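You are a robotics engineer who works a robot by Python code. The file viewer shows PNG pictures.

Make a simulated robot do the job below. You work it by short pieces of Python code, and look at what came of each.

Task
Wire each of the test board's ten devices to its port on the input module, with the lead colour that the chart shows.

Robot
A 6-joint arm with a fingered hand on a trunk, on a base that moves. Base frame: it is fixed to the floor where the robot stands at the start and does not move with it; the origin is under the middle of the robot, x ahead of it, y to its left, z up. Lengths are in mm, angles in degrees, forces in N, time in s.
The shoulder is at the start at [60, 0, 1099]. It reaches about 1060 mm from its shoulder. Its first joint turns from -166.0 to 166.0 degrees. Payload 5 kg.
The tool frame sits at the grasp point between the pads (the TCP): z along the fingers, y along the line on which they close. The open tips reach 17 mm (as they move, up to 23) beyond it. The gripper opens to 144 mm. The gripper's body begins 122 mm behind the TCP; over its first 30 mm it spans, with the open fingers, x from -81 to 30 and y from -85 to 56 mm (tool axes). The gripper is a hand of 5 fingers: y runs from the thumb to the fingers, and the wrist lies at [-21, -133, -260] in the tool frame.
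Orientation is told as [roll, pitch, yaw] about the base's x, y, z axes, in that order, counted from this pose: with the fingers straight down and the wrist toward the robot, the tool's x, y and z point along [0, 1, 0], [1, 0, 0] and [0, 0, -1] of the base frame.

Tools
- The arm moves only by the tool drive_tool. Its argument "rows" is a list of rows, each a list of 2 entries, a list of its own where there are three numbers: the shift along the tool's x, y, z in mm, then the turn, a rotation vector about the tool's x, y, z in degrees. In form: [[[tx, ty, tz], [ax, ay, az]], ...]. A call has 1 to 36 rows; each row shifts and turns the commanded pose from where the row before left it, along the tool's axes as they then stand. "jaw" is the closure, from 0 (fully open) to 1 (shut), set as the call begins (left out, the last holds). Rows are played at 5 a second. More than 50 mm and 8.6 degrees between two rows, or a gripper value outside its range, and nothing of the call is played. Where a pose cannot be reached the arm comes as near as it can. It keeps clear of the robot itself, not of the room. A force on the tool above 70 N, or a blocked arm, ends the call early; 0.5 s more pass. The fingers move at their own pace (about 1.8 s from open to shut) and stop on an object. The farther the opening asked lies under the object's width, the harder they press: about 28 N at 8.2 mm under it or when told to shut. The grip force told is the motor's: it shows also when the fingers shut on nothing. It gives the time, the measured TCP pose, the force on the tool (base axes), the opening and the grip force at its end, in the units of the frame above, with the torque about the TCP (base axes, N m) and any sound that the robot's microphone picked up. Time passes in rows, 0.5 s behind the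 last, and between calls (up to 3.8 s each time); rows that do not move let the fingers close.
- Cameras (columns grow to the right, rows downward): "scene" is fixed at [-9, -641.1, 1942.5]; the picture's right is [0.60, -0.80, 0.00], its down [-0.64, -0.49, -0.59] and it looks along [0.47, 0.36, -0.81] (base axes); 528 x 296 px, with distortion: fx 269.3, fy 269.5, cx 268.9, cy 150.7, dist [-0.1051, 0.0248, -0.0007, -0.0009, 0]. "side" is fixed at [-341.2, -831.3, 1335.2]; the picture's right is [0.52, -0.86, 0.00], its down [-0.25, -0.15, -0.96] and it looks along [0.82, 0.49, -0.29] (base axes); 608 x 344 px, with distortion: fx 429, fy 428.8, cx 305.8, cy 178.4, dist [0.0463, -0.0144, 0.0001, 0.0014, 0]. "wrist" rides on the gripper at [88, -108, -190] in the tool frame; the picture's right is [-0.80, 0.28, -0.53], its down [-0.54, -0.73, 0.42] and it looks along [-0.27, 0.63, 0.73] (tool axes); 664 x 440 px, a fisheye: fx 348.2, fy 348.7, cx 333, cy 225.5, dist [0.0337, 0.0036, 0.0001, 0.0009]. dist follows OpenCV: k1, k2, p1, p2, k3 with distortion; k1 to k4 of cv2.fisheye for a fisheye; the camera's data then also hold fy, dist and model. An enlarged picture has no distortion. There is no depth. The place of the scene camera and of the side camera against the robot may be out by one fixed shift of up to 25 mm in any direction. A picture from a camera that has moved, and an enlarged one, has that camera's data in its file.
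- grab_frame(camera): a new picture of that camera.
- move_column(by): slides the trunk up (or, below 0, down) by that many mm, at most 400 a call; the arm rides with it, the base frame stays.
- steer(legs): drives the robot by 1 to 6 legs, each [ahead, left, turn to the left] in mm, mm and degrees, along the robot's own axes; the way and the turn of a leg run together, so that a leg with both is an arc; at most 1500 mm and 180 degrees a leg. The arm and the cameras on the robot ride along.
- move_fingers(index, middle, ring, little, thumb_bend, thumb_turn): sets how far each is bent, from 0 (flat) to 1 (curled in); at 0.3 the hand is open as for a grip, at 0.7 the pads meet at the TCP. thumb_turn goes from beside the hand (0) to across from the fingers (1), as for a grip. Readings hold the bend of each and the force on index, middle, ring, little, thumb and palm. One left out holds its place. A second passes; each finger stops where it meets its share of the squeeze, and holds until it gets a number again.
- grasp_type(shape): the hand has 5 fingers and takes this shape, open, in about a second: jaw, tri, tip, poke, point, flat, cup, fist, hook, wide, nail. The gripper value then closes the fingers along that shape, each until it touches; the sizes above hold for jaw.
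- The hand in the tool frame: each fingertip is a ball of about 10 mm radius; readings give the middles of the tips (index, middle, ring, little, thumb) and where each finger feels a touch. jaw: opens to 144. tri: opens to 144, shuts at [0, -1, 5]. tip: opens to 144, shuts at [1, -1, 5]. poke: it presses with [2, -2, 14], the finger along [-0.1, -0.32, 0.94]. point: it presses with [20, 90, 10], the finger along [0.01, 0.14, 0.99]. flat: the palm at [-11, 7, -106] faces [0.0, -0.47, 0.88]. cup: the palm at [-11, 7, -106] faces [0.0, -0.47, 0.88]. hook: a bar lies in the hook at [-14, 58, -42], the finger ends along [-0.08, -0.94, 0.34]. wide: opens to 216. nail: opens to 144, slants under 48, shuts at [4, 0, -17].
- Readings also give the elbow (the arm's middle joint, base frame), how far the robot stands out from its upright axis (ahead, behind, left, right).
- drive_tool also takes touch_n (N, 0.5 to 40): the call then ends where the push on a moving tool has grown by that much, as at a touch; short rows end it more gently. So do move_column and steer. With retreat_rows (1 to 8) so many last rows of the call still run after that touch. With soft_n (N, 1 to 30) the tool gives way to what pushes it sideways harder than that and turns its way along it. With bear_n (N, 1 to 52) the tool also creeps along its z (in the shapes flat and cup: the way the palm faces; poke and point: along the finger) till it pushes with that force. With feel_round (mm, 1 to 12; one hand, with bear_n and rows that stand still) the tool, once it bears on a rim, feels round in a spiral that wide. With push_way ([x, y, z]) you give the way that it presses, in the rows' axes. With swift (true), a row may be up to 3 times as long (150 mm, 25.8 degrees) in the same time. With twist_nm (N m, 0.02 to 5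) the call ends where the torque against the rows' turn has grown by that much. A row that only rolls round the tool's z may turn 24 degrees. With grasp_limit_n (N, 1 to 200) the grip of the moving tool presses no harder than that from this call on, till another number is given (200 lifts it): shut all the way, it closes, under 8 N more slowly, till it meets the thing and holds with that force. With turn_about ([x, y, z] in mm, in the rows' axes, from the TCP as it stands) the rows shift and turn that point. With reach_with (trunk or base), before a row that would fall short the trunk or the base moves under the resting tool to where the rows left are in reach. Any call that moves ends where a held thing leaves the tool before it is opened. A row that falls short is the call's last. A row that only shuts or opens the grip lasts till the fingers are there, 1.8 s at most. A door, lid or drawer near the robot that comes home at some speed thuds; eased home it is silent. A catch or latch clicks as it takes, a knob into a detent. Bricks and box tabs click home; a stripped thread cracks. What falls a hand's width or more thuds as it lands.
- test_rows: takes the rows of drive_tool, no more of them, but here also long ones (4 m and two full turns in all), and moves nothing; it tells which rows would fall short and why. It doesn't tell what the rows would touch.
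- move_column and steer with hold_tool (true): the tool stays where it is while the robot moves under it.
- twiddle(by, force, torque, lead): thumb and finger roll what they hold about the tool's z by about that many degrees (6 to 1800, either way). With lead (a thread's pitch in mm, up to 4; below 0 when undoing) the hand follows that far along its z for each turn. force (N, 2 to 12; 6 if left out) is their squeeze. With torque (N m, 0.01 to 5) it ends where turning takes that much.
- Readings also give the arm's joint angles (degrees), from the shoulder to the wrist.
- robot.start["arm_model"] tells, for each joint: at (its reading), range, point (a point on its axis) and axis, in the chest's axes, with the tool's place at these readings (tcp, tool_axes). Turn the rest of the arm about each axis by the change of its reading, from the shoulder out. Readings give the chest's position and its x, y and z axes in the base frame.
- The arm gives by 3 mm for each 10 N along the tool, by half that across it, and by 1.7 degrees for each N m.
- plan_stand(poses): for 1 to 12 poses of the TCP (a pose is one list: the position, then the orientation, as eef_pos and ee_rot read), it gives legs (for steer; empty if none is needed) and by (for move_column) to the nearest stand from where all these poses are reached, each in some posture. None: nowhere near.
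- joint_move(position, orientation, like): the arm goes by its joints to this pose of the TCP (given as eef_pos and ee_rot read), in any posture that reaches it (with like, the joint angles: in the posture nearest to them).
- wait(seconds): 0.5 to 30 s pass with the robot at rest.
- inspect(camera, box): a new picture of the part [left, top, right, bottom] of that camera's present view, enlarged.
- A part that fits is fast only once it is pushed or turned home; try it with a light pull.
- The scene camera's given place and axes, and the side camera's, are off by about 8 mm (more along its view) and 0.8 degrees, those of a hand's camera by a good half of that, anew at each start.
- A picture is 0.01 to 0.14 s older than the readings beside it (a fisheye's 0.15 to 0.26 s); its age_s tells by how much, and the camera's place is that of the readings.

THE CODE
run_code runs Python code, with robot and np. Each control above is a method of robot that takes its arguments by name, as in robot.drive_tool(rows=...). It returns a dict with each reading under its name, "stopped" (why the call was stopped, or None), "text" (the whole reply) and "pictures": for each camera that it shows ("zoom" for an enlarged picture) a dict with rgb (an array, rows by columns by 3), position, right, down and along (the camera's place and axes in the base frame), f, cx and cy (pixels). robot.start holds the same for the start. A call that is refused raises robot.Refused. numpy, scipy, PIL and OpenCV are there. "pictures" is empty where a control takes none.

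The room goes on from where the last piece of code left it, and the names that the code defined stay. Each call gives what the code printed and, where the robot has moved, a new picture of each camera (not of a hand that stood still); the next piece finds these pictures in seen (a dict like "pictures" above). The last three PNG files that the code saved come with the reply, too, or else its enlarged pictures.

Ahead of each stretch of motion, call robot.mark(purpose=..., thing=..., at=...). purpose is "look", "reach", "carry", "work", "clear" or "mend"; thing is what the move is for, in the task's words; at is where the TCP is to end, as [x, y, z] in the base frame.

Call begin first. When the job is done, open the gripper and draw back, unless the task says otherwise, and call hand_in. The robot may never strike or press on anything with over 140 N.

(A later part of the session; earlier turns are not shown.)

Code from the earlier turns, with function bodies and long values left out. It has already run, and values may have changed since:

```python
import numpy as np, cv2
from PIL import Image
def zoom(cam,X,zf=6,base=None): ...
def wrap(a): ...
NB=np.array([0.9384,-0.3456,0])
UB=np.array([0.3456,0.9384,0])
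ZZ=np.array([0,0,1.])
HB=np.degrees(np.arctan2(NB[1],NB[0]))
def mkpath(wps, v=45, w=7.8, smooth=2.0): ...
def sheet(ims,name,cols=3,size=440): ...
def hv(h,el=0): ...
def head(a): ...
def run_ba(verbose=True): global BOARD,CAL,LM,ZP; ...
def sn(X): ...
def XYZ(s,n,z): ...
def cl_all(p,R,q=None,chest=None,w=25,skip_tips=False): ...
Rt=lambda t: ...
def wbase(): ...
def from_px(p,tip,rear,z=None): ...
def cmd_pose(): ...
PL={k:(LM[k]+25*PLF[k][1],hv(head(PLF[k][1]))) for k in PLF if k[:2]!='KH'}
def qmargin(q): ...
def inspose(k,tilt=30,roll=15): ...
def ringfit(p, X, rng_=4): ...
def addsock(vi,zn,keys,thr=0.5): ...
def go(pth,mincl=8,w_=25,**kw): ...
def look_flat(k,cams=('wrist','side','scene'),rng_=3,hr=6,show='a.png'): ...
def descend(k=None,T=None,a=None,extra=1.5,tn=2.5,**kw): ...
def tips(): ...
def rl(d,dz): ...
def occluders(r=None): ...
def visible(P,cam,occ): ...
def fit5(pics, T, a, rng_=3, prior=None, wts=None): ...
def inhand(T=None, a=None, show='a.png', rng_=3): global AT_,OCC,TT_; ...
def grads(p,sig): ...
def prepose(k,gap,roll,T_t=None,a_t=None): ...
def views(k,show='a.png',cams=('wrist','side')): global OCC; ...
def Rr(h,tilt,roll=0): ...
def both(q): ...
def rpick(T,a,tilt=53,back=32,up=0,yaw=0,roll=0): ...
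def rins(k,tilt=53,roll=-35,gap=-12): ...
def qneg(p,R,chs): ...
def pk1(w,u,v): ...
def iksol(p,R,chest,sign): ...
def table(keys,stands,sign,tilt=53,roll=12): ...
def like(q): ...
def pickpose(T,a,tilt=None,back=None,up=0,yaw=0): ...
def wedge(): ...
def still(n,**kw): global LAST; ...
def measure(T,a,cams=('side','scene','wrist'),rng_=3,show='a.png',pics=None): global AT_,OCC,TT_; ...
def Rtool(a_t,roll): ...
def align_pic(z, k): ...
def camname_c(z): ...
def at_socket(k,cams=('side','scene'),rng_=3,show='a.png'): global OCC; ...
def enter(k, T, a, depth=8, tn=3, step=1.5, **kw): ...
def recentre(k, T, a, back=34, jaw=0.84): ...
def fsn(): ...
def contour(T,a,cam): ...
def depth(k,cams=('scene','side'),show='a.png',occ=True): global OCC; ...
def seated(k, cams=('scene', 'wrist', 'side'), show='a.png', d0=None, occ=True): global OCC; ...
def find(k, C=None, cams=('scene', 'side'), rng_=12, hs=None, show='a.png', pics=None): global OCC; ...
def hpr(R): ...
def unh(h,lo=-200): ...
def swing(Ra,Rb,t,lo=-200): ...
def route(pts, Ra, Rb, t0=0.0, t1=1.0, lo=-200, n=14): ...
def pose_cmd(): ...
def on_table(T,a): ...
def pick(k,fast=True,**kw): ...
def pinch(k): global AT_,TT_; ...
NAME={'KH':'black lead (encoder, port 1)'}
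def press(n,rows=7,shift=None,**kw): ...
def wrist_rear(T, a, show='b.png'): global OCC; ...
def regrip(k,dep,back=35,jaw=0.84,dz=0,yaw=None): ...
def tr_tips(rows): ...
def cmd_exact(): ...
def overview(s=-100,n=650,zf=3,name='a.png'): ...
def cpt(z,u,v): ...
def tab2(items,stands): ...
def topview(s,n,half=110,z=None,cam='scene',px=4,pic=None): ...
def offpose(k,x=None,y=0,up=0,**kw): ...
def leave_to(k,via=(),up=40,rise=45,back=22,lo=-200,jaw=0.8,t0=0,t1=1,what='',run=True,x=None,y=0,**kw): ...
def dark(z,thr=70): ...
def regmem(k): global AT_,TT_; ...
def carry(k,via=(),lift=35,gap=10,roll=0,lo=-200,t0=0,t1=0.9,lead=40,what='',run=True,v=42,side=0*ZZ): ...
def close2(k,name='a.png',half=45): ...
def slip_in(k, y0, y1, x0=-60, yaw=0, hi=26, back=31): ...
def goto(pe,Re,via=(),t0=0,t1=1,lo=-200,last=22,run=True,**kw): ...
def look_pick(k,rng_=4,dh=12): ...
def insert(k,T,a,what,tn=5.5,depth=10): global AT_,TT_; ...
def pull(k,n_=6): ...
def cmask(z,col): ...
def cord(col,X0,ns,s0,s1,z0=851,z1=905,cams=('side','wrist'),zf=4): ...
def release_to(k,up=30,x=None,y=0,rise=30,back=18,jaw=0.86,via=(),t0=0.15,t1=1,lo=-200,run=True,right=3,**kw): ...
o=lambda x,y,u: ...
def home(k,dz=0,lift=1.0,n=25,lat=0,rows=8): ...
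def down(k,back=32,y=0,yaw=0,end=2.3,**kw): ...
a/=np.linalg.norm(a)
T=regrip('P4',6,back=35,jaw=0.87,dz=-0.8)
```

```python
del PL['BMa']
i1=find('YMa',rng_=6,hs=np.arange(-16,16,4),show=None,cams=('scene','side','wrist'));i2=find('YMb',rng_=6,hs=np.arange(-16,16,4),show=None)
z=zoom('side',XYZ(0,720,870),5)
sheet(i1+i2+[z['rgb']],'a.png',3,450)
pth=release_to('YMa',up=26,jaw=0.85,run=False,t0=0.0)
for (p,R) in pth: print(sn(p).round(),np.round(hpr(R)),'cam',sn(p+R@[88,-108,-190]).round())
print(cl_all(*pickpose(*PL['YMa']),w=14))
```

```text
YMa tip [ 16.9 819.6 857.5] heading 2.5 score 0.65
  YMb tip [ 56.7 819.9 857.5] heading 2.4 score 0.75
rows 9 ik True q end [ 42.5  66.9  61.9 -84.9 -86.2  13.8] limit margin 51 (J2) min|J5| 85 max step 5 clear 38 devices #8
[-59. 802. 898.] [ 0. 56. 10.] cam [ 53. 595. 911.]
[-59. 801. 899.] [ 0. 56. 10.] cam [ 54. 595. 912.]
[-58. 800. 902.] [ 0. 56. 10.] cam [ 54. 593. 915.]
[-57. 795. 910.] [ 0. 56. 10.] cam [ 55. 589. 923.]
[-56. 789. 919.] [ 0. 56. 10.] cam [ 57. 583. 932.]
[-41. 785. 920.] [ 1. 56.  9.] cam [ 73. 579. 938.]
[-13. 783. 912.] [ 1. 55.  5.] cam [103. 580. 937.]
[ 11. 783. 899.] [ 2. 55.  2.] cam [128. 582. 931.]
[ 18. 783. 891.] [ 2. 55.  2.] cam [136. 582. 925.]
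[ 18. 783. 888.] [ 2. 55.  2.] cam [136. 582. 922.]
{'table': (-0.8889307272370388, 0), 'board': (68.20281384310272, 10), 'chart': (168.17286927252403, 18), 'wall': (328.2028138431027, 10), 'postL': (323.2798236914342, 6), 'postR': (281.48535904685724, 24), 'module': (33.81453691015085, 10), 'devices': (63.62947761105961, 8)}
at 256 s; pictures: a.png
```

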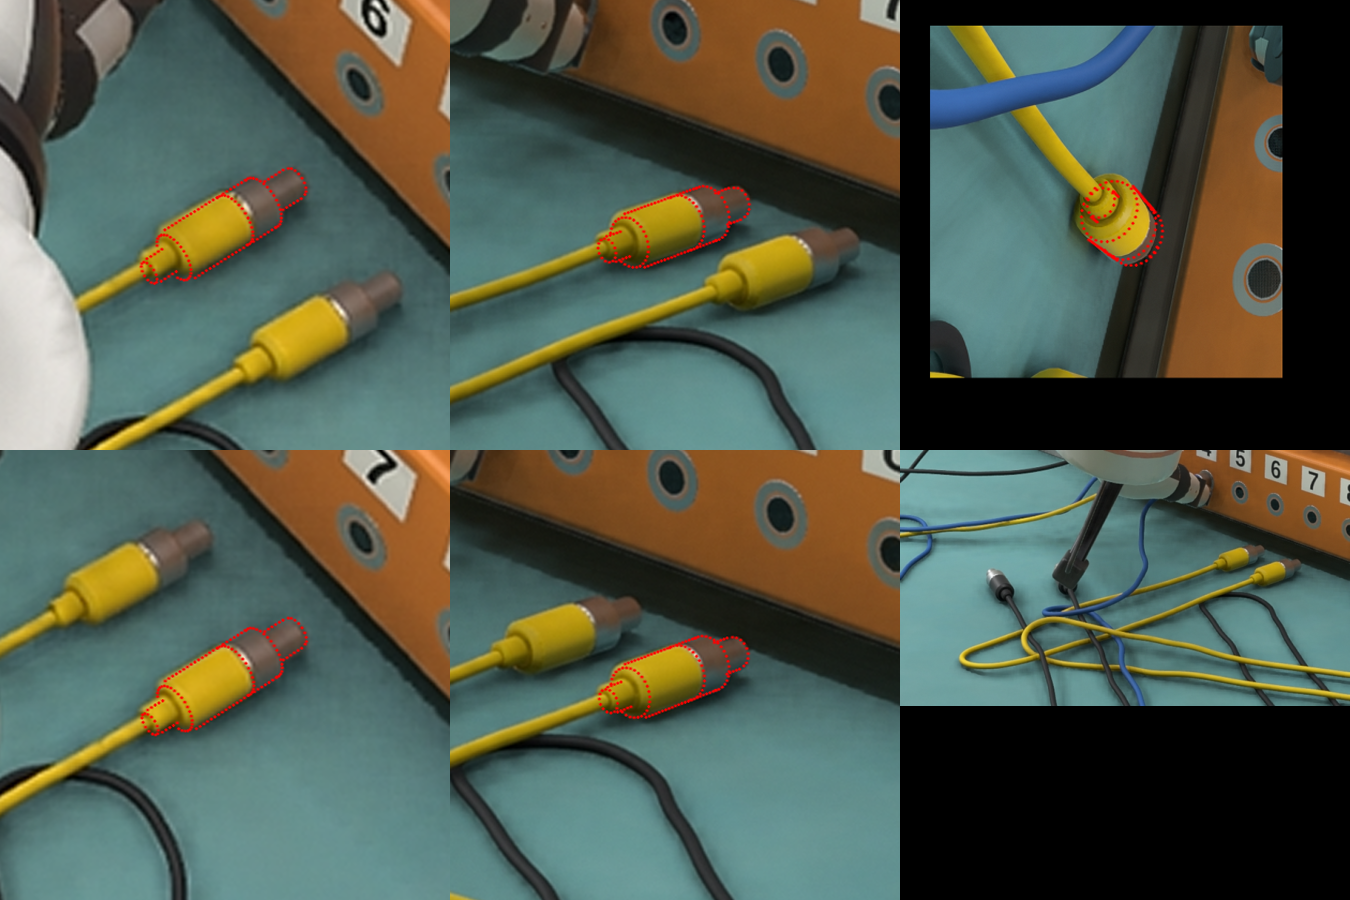

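```python
find('YMa',rng_=3,hs=np.arange(-6,10,4),show=None)
release_to('YMa',up=26,jaw=0.87,t0=0.0,rise=38)
down('YMa',y=-0.5);look_pick('YMa')
```

```text
YMa tip [ 17.3 820.  857.5] heading -1.6 score 0.75
rows 9 ik True q end [ 42.   63.9  67.9 -83.3 -80.8   9.9] limit margin 54 (J2) min|J5| 81 max step 3 clear 38 devices #8
t 257.7 stopped None | sn [ 17.1 784.5 889.4] rpy [-55.1, -1.7, 68.8] | F [0.6, -0.3, -1.6] M [0.01, -0.04, 0.0] | w 19.7 grip 0.1 ff [0.1, 0.1, 0.1, 0.1, 0.1, 0.1] | q [ 42.   64.4  66.9 -83.3 -81.3  10.6]
   err [1.2 0.8 1. ] 0.31
rows 6 ik True q end [ 41.8  67.   65.8 -83.  -80.2   8.6] limit margin 51 (J2) min|J5| 80 max step 1 clear 27 table #25
t 259.3 stopped None | sn [ 14.  783.2 864.7] rpy [-54.9, -1.3, 68.7] | F [0.3, 0.2, -0.1] M [-0.01, 0.03, 0.0] | w 19.7 grip 0.0 ff [0.1, 0.0, 0.1, 0.0, 0.1, 0.0] | q [ 41.8  66.7  66.2 -83.4 -80.1   8.6]
   err [-1.3 -0.6  0. ] 0.25
   tips [ 1.4 20.2  5.2] [ -1.1 -20.2   4. ] height [11.2 13. ]
  YMa tip [ 16.9 820.2 857.5] heading 0.7 score 0.81
   pinch centre: 32.8 behind the tip, -2.7 right of the axis, yaw -2.2
at 259 s; pictures: scene, wrist, side, a.png
```

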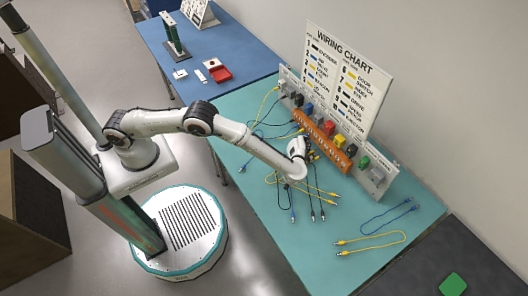

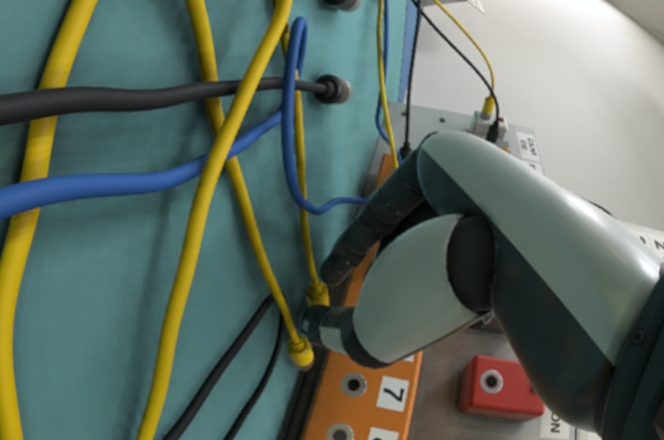

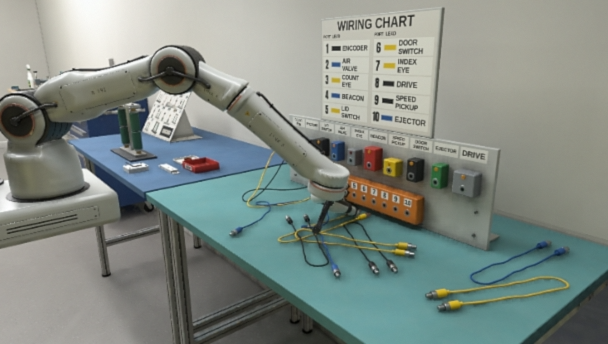

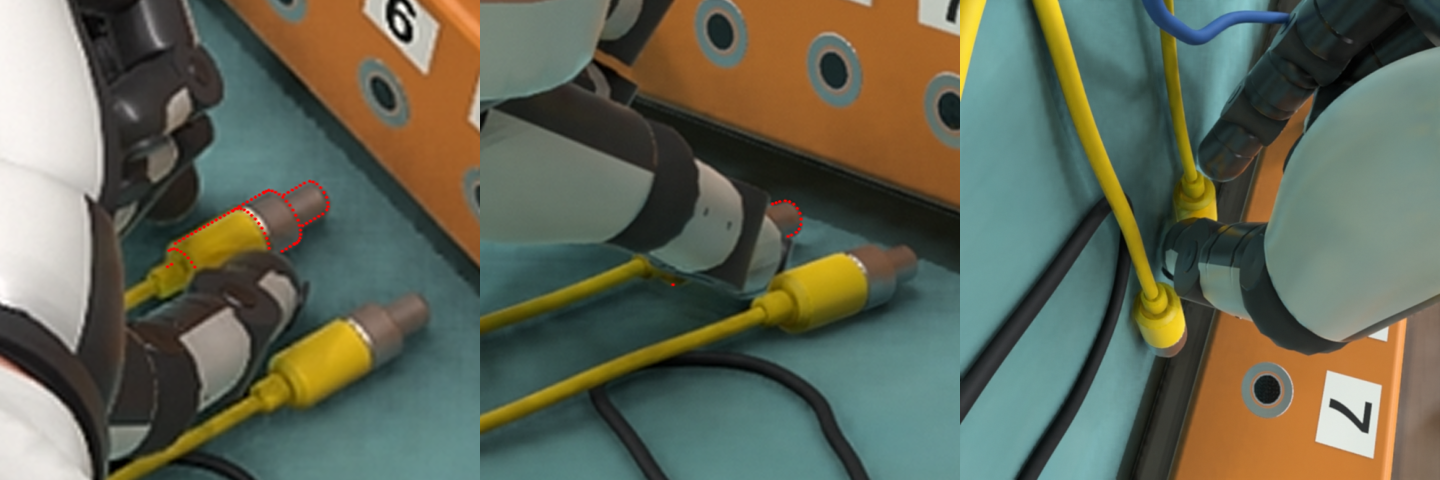

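```python
ok=pinch('YMa');print(ok)
if ok:
    p,R=pose_cmd();pe,Re=prepose('P5',10,10)
    robot.mark(purpose='carry',thing=NAME['YM']+' plug to port 5',at=prepose('P5',-12,10)[0].round().tolist())
    go(mkpath([(p,R),(p+10*ZZ-1*NB,R,7),(pe-4*NB-3*ZZ-14*UB,swing(R,Re,0.8),13),(pe,Re,9)],40,7,2),w_=12,grasp_limit_n=14);wedge()
    T,a=at_socket('P5',rng_=4)
```

```text
t 261.6 stopped None | sn [ 15.3 784.2 864. ] rpy [-55.0, -1.3, 68.8] | F [-1.5, 1.3, 5.6] M [0.08, -0.05, 0.02] | w 11.6 grip 5.4 ff [8.8, 0.0, 0.0, 0.0, 4.8, 0.2] | q [ 41.8  67.1  65.7 -83.2 -80.3   8.6]
   touch [[3.2, 13.2, 10.8], None, None, None, [1.6, -6.8, 6.8]]
   tips [ 1.2 15.9  5.1] [ -0.8 -15.2   3.3] height [10.6 12.6]
   touch-tip [ 2.  -2.7  5.7] [2.4 8.4 3.5] tips apart 31.2
True
rows 8 ik True q end [ 40.9  64.1  69.3 -76.9 -85.9  15.3] limit margin 50 (J2) min|J5| 80 max step 2 clear 24 table #25
t 263.5 stopped None | sn [-20.1 783.5 901.1] rpy [-54.6, -9.6, 67.7] | F [0.7, 0.2, 0.1] M [-0.05, 0.02, -0.01] | w 10.3 grip 14.4 ff [12.8, 0.0, 0.1, 0.1, 12.1, 0.0] | q [ 40.9  63.2  70.8 -77.  -85.1  14.2]
   err [-1.3 -2.  -0.1] 0.52
   touch [[2.0, 8.5, 5.6], None, None, None, [2.1, -6.0, 5.6]]
   touch-tip [ 0.7 -6.6  0.7] [3.7 7.8 1.4] tips apart 29.1
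   sockets side [('P5', [-0.1, -0.0], 0.93), ('P6', [-0.0, -0.0], 0.95), ('P7', [-0.1, -0.0], 0.95)]
   sockets scene [('P5', [-0.8, 0.3], 0.82), ('P6', [-0.5, 0.5], 0.81), ('P7', [-0.5, 0.4], 0.81), ('D5', [-0.0, 0.2], 0.5), ('D6', [-0.6, 0.3], 0.79)]
   in hand: tip [-14.8  -0.1  35.8] tilt 55.3 yaw -1.8 pinch 34.1 behind tip, axis off pinch [4.7 0.3 3.3] [0.56, 0.73] [27, 68]
   tip minus socket (s,n,z) [  0.2 -10.2  -2.3] axis: right 4.2 up -1.0 deg
at 264 s; pictures: scene, wrist, side, a.png
```

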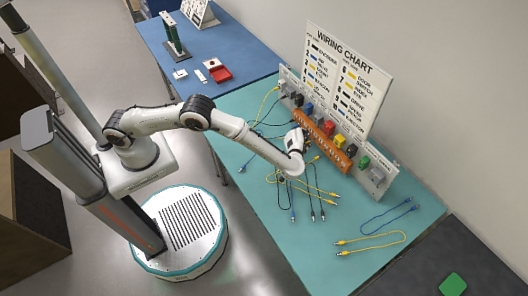

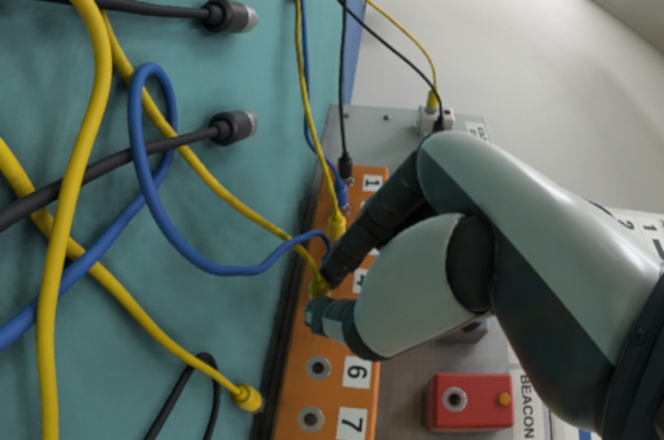

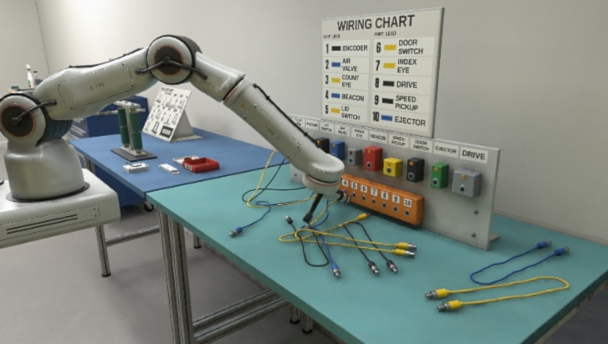

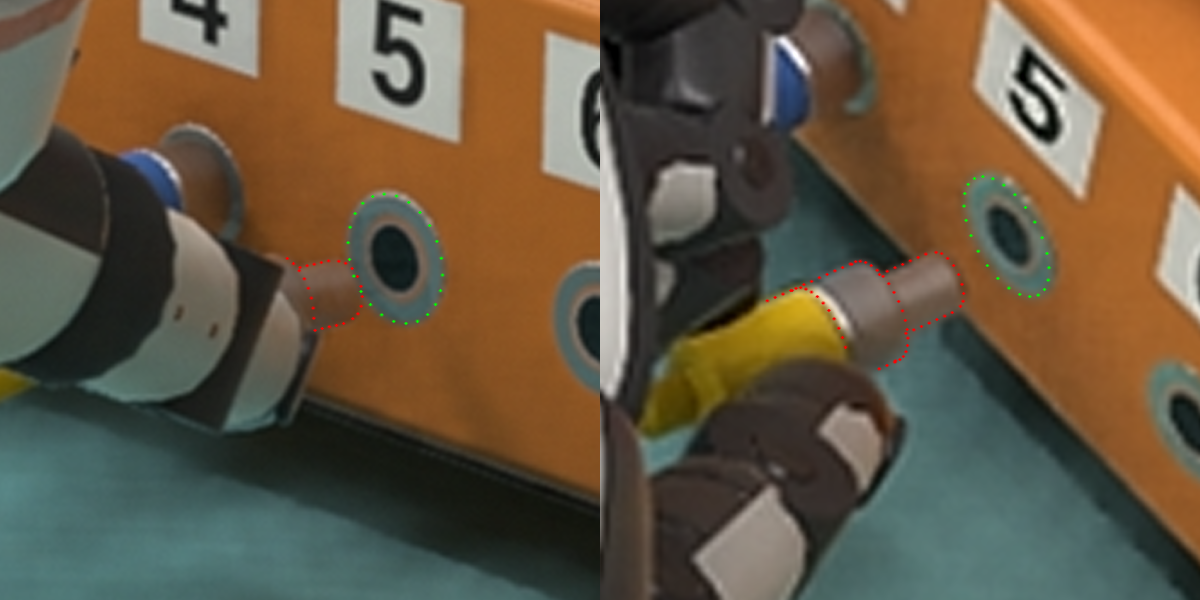

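```python
a=a+0.015*UB;a/=np.linalg.norm(a)
insert('P5',T,a,NAME['YM']+' plug into port 5',tn=6)
```

```text
rows 11 ik True q end [ 40.3  68.   61.4 -77.6 -89.2  19.1] limit margin 50 (J2) min|J5| 85 max step 3 clear 37 devices #8
t 266.1 stopped None | sn [-17.5 800.7 902. ] rpy [-55.4, -9.6, 71.0] | F [-5.8, 2.5, -0.9] M [0.01, 0.03, 0.05] | w 10.4 grip 13.5 ff [14.0, 0.0, 0.0, 0.0, 12.7, 0.1] | q [ 40.4  67.6  62.  -77.8 -89.1  19.1]
   err [ 0.6 -2.4 -0.8] 0.23
   touch [[2.1, 7.9, 6.2], None, None, None, [2.0, -6.1, 5.1]]
   tip by the readings [ 0.7  7.  -0.9]
   touch-tip [ 0.5 -6.5  0.8] [2.4 7.7 1.4] tips apart 28.3
   F [-0.4 -6.3 -0.9]
at 266 s; pictures: scene, wrist, side, a.png
```

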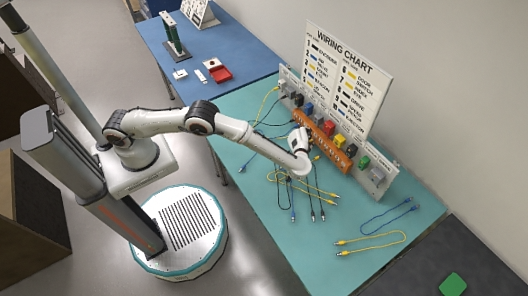

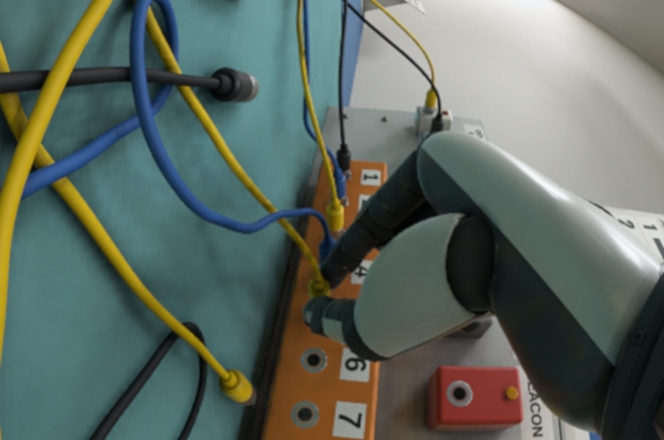

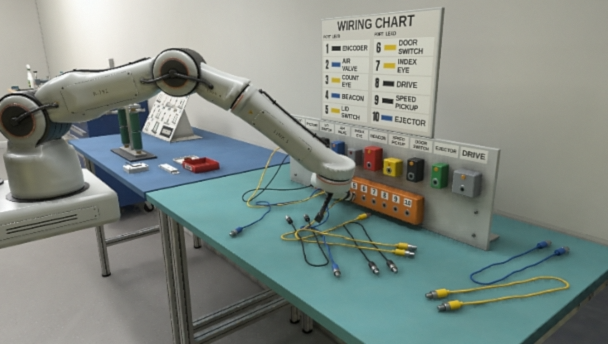

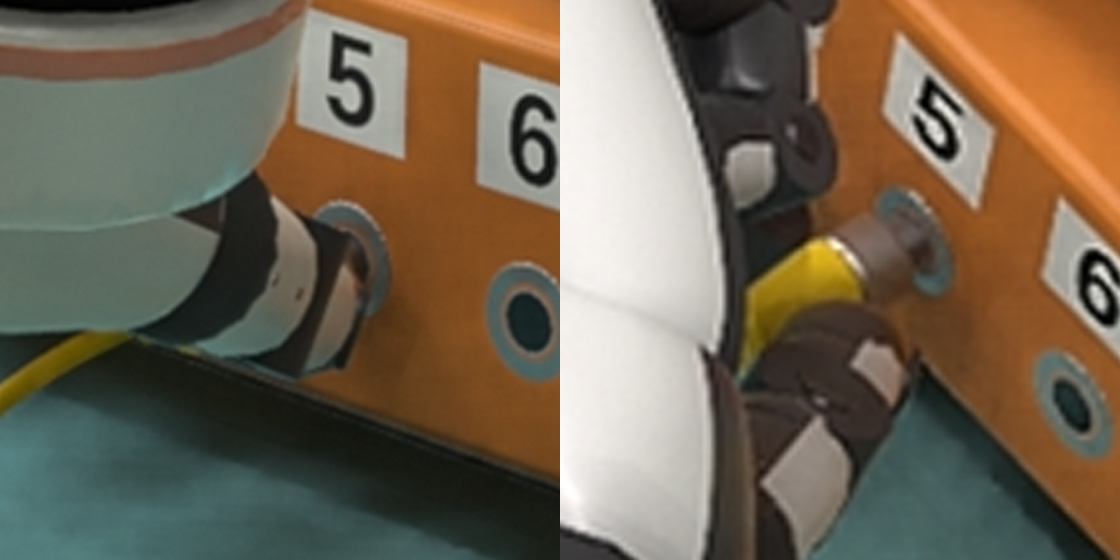

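```python
T=regrip('P5',6,back=34,jaw=0.87,dz=-0.8);d=wrist_rear(T,NB);close2('P5')
```

```text
shift [-2.9 -4.1 -5. ] yaw -0.7686212216518697
rows 4 ik True q end [ 40.2  67.3  63.6 -77.4 -87.7  17.4] limit margin 50 (J2) min|J5| 88 max step 1 clear 36 devices #8
t 268.1 stopped None | sn [-21.2 799.6 896.6] rpy [-55.4, -9.5, 70.3] | F [0.6, -0.3, -0.1] M [-0.02, 0.04, 0.0] | w 18.3 grip 0.1 ff [0.1, 0.0, 0.1, 0.1, 0.6, 0.1] | q [ 40.3  67.1  63.8 -77.3 -88.   17.4]
   err [-0.9 -0.2 -0.9] 0.12
   touch [None, None, None, None, [-0.1, -7.8, 3.7]]
   tips [ 1.3 17.8  6.6] [ -1.3 -19.4   3.9] height [44.9 42.4]
   wrist: plug axis against pinch: right -0.4 up -1.5 (score 0.72)
at 268 s; pictures: scene, wrist, side, b.png, a.png
```

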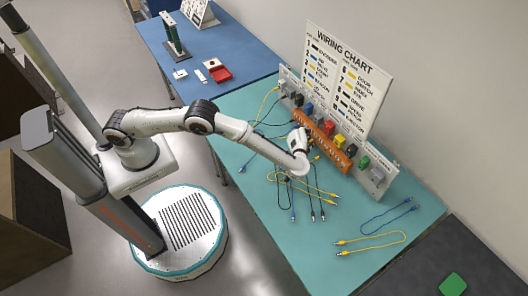

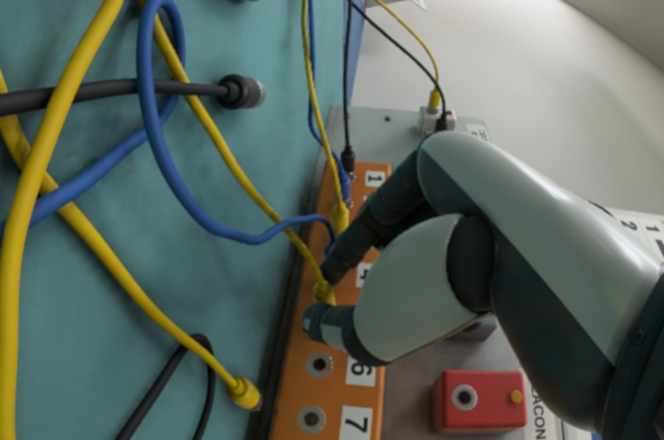

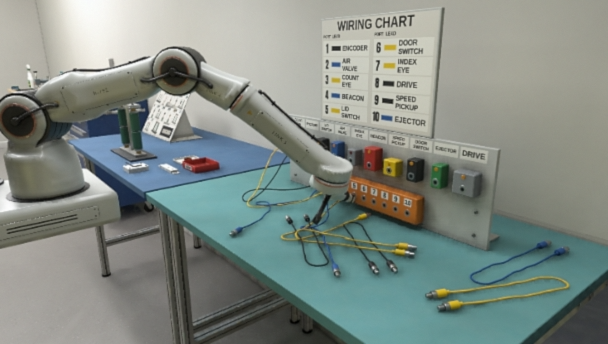

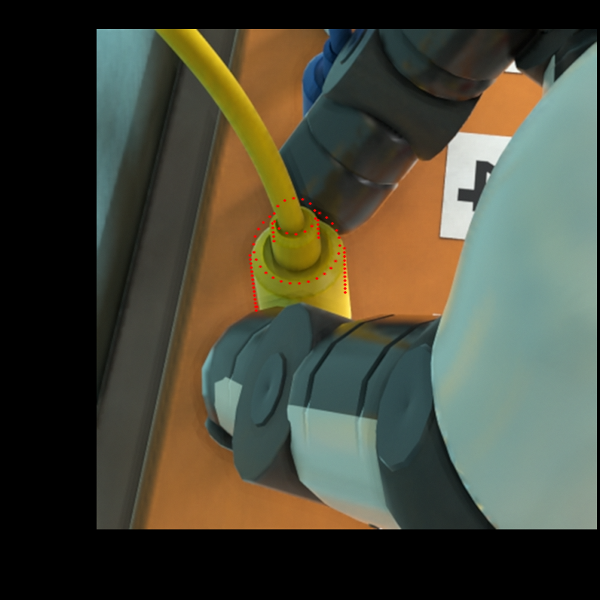

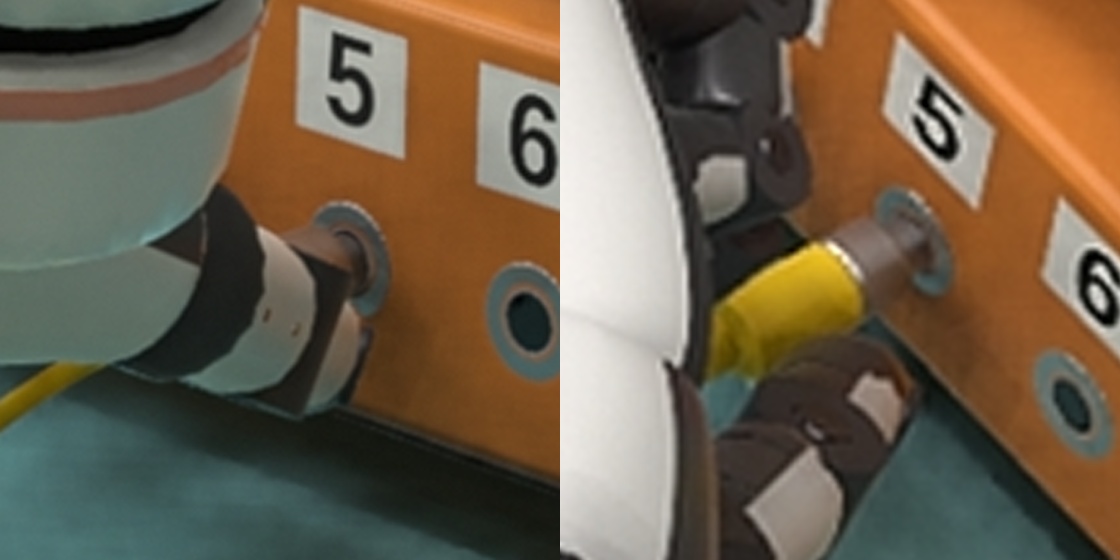

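```python
home('P5',lift=1.4,lat=1.0)
```

```text
t 270.3 stopped None | sn [-22.3 798.6 897.1] rpy [-55.4, -9.5, 70.4] | F [-3.0, 2.2, -0.2] M [0.01, 0.08, 0.03] | w 11.8 grip 16.9 ff [12.4, 0.0, 0.1, 0.0, 11.1, 0.1] | q [ 40.2  67.1  63.8 -77.4 -88.   17.6]
   touch [[-1.6, 4.5, 4.2], None, None, None, [0.5, -9.9, 3.0]]
   touch-tip [-3.6 -7.6 -0.2] [0.3 8.4 0.1] tips apart 30.5
   F [-1.1 -3.6 -0.2]
t 272.1 stopped None | sn [-21.6 807.  898.1] rpy [-55.0, -9.7, 70.6] | F [-21.9, 11.3, 0.2] M [0.01, 0.09, 0.01] | w 11.7 grip 28.0 ff [31.2, 0.0, 0.0, 0.0, 26.8, 0.0] | q [ 39.7  68.7  60.5 -77.9 -88.2  19.8]
    heard snap
   touch [[0.8, 4.8, 3.8], None, None, None, [1.5, -10.3, 2.5]]
   touch-tip [-1.  -6.9  0. ] [-1.1  7.8 -1.6] tips apart 29.8
   F [ -3.2 -24.4   0.2] advance [0.7 8.3 1. ] heard snap
t 273.6 stopped None | sn [-21.  805.9 898.8] rpy [-55.4, -9.7, 70.4] | F [5.7, 0.2, -3.3] M [0.04, 0.02, 0.07] | w 10.8 grip 28.1 ff [24.8, 0.0, 0.0, 0.1, 23.6, 0.1] | q [ 40.   67.6  62.6 -77.3 -88.   18.3]
   touch [[1.1, 5.4, 3.7], None, None, None, [0.6, -9.2, 3.0]]
   pull [-2.1  5.3 -3.3] moved [ 0.6 -1.1  0.7] HOLDS
at 274 s; pictures: scene, wrist, side, a.png
```

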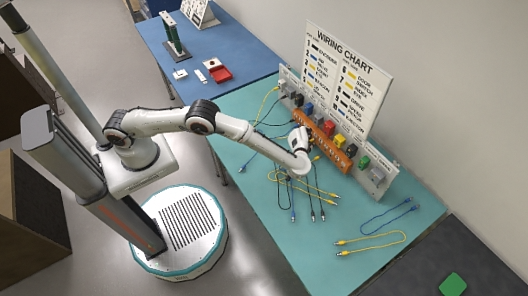

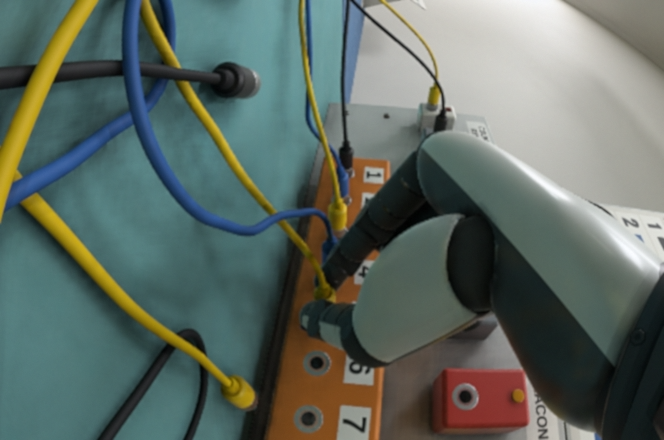

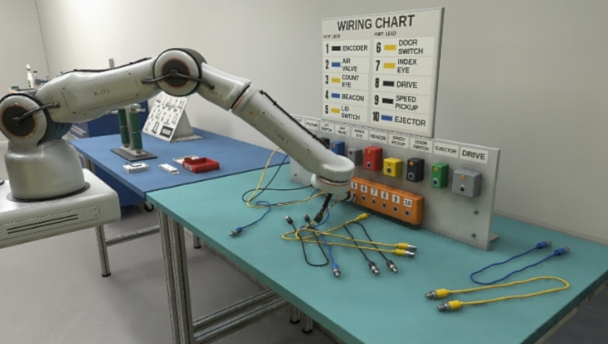

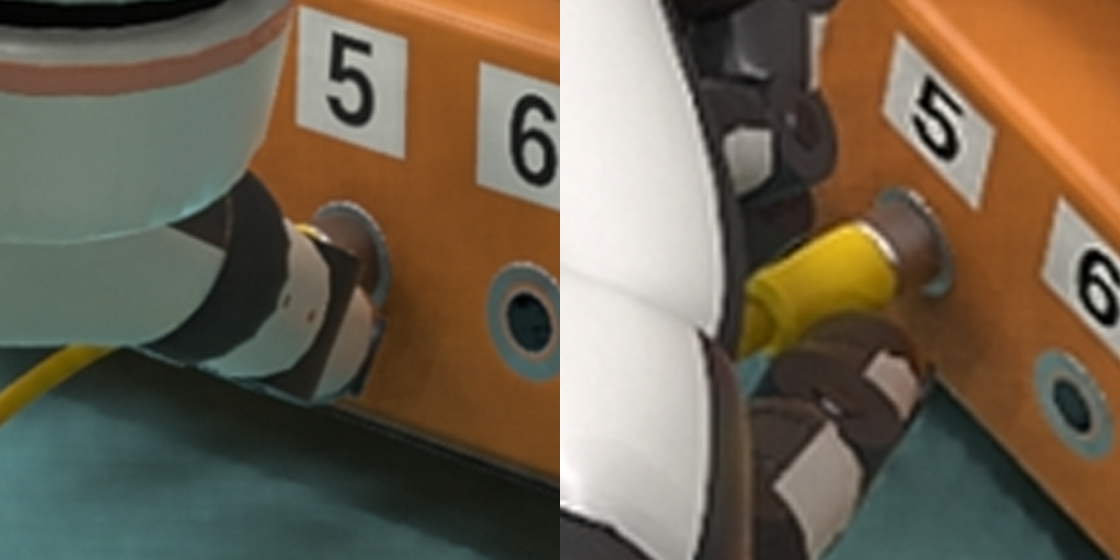

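```python
del PL['YMa']
find('YMb',rng_=8,hs=np.arange(-24,16,4),show='b.png')
release_to('YMb',up=26,jaw=0.85,t0=0.0,rise=38)
find('YMb',rng_=3,hs=wrap(head(PL['YMb'][1])-HB)+np.arange(-8,9,4),show=None)
down('YMb',y=0.5);look_pick('YMb')
```

```text
YMb tip [ 57.  821.2 857.5] heading 3.1 score 0.75
rows 9 ik True q end [ 44.7  73.4  49.2 -85.6 -91.9  21.1] limit margin 45 (J2) min|J5| 88 max step 8 clear 36 devices #8
t 276.4 stopped None | sn [ 57.3 784.2 887.5] rpy [-55.2, -1.6, 73.3] | F [-0.7, -0.2, -0.1] M [-0.01, -0.03, 0.02] | w 21.6 grip 0.0 ff [0.0, 0.1, 0.0, 0.0, 0.1, 0.1] | q [ 44.8  73.5  49.2 -85.5 -91.9  20.9]
   err [-1.3 -0.8 -0.9] 0.23
  YMb tip [ 57.1 821.3 857.5] heading 3.0 score 0.75
rows 6 ik True q end [ 44.6  76.2  47.2 -85.7 -91.3  20.2] limit margin 42 (J2) min|J5| 91 max step 1 clear 27 table #25
t 278.0 stopped None | sn [ 58.9 785.4 865.3] rpy [-55.2, -1.6, 73.2] | F [-0.9, -0.7, 1.0] M [-0.01, 0.0, -0.03] | w 21.6 grip 0.2 ff [0.1, 0.1, 0.0, 0.0, 1.7, 0.0] | q [ 44.8  76.9  46.1 -85.5 -91.8  20.5]
   err [-0.1  0.3  0.6] 0.22
   touch [None, None, None, None, [4.3, -25.7, 18.6]]
   tips [ 0.6 21.8  6. ] [ -1.3 -22.1   4.1] height [12.1 13.5]
  YMb tip [ 58.7 821.3 857.5] heading -3.3 score 0.41
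   pinch centre: 31.5 behind the tip, 2.3 right of the axis, yaw 6.3
at 278 s; pictures: scene, wrist, side, b.png, a.png
```

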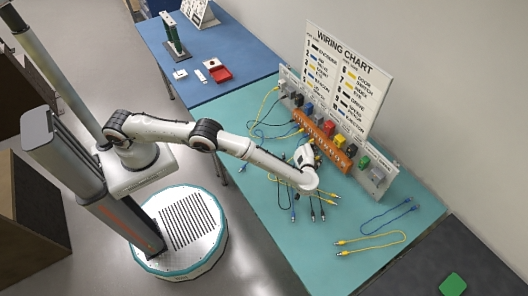

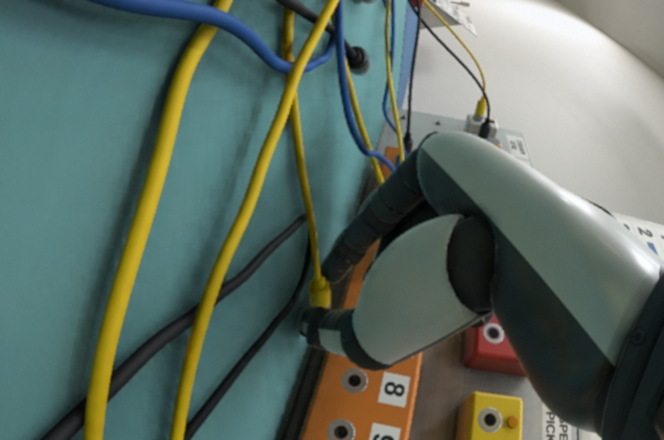

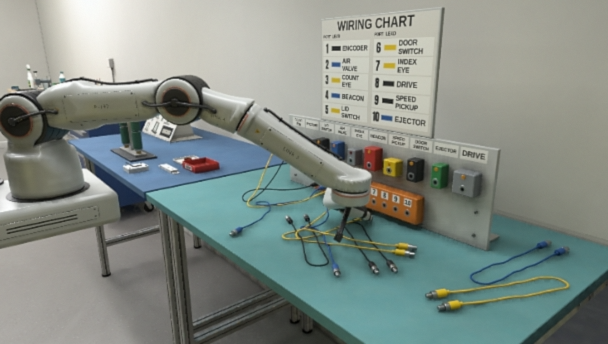

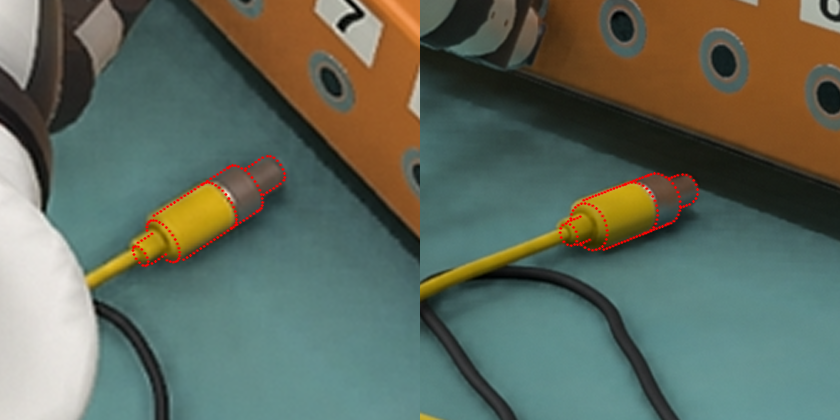

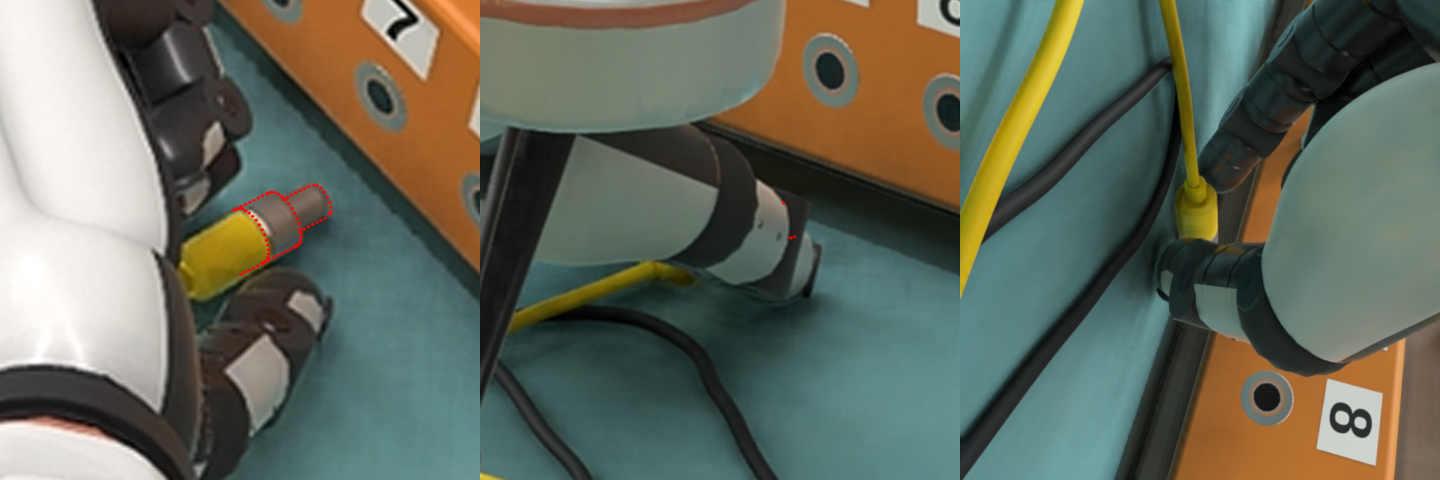

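```python
PL['YMb']=(XYZ(57.1,821.3,ZP),hv(HB+3))
ok=pinch('YMb');print(ok)
if ok:
    carry('D3',via=[XYZ(35,745,960),XYZ(-70,715,1010),XYZ(-170,720,1020)],roll=0,lift=30,side=-8*NB,t1=0.8,gap=12,v=34,what=NAME['YM']+' plug to LID SWITCH')
    T,a=at_socket('D3',rng_=4)
    im,tp=topview(60,620,260,px=2);Image.fromarray(im).save('b.png')
```

```text
t 280.2 stopped None | sn [ 58.9 785.3 865.1] rpy [-55.3, -1.5, 73.4] | F [-0.7, 1.7, 6.9] M [0.08, -0.09, 0.03] | w 4.9 grip 5.4 ff [11.2, 0.1, 0.0, 0.0, 5.5, 0.0] | q [ 44.9  77.3  45.6 -85.2 -92.1  20.7]
   touch [[3.1, 10.9, 12.0], None, None, None, [1.3, -7.0, 6.6]]
   tips [ 1.8 13.9  7.1] [ -0.8 -16.3   3.9] height [10.1 13.2]
   touch-tip [ 1.3 -3.   4.9] [2.1 9.3 2.7] tips apart 30.5
True
rows 17 ik True q end [ 26.   36.3  99.  -78.1 -66.4   2.4] limit margin 39 (J3) min|J5| 66 max step 8 clear 23 table #25
t 284.6 stopped None | sn [-186.6  783.  1004.9] rpy [-54.9, 0.1, 70.2] | F [0.3, 0.0, 1.0] M [0.02, -0.01, 0.01] | w 6.1 grip 6.9 ff [7.0, 0.0, 0.0, 0.0, 7.4, 0.0] | q [ 26.2  36.5  98.9 -78.4 -66.2   2.6]
   err [-0.3 -0.5 -2.8] 0.45
   touch [[1.9, 5.9, 7.0], None, None, None, [1.9, -9.0, 6.3]]
   touch-tip [ 0.  -7.4  1.5] [2.1 8.8 2. ] tips apart 31.2
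   sockets side [('D3', [0.1, -0.0], 0.43), ('D4', [0.1, -0.0], 0.76), ('D5', [0.1, 0.1], 0.45)]
   sockets scene [('D3', [-0.2, -0.1], 0.43), ('D4', [0.0, 0.2], 0.69), ('D5', [-0.2, 0.4], 0.48)]
   in hand: tip [-16.6  -1.8  33.5] tilt 53.4 yaw 1.5 pinch 33.4 behind tip, axis off pinch [ 2.4 -0.5  1.8] [0.54, 0.39] [65, 77]
   tip minus socket (s,n,z) [  0.3 -11.6  -0.8] axis: right -1.4 up 1.5 deg
at 285 s; pictures: scene, wrist, side, a.png, b.png
```

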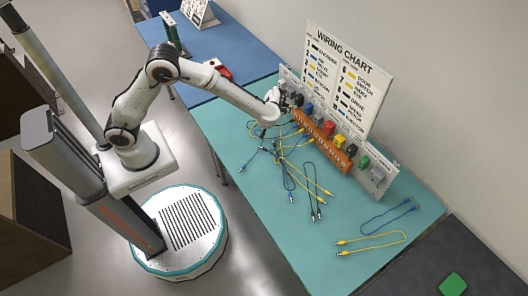

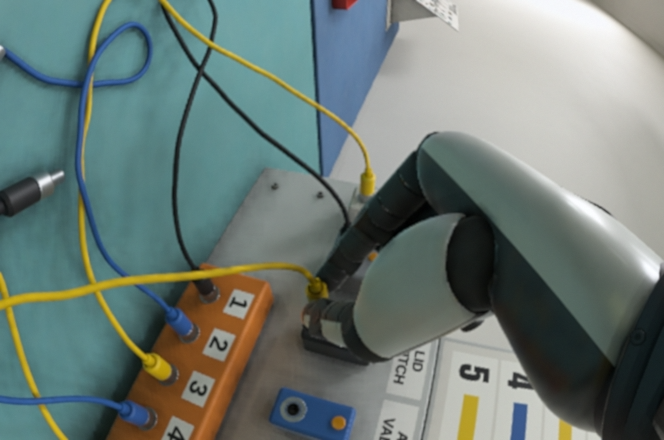

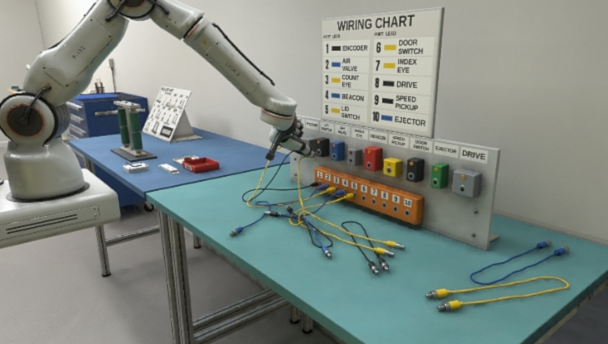

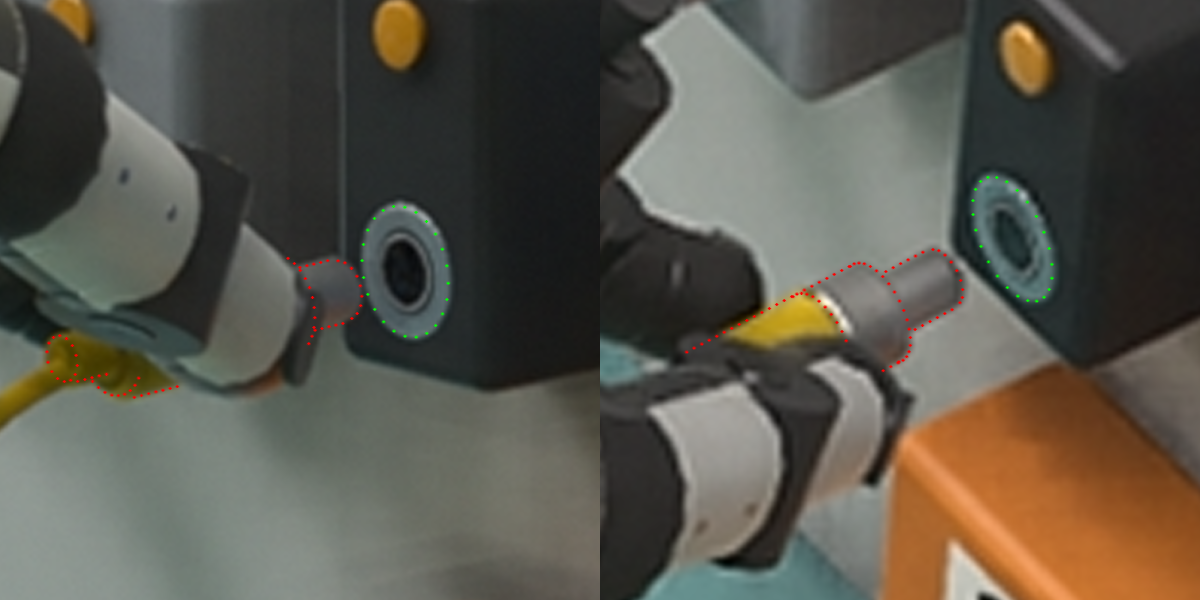

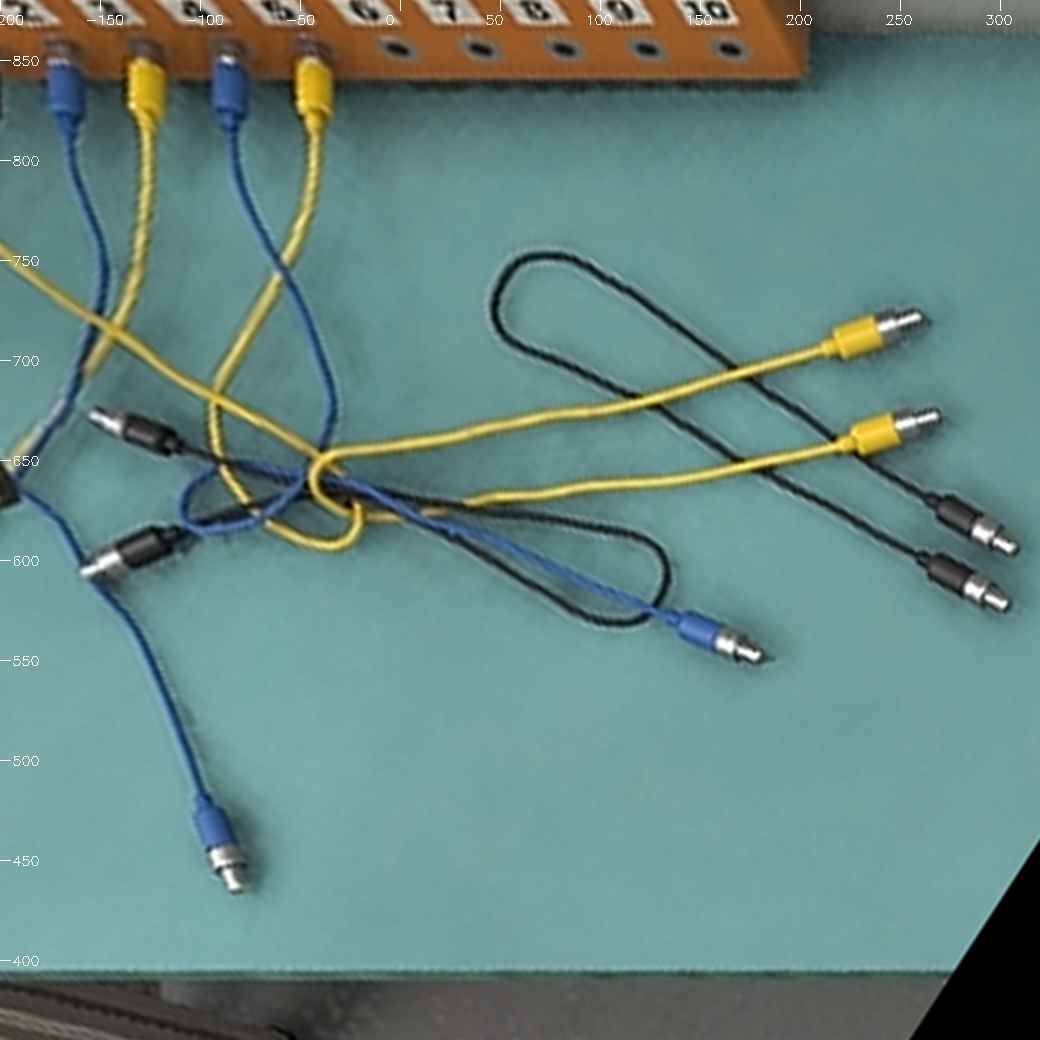

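```python
del PL['YMb']
insert('D3',T,a,NAME['YM']+' plug into LID SWITCH',tn=8,depth=12)
```

```text
rows 13 ik True q end [ 24.5  37.9  94.9 -80.5 -63.5   6.8] limit margin 48 (J3) min|J5| 63 max step 1 clear 32 devices #6
t 288.3 stopped stopped in row 13: the force on the tool changed by as much as was asked; the commanded pose now lies on the row's line, as far along as the tool got | sn [-186.9  801.1 1007.2] rpy [-53.5, 0.4, 69.0] | F [-4.7, -0.1, -0.1] M [0.03, 0.03, -0.01] | w 4.5 grip 14.0 ff [13.3, 0.0, 0.0, 0.0, 14.5, 0.0] | q [ 24.7  37.7  95.5 -80.5 -63.6   6.2]
   err [ 0.9 -4.8  0.6] 0.38
   touch [[2.8, 5.1, 7.6], None, None, None, [2.2, -7.8, 5.7]]
   tip by the readings [0.7 6.2 0.6]
   touch-tip [ 0.1 -6.6  1. ] [2.6 7.1 2.3] tips apart 27.0
   F [ 1.7 -4.4 -0.1]
at 288 s; pictures: scene, wrist, side, a.png
```

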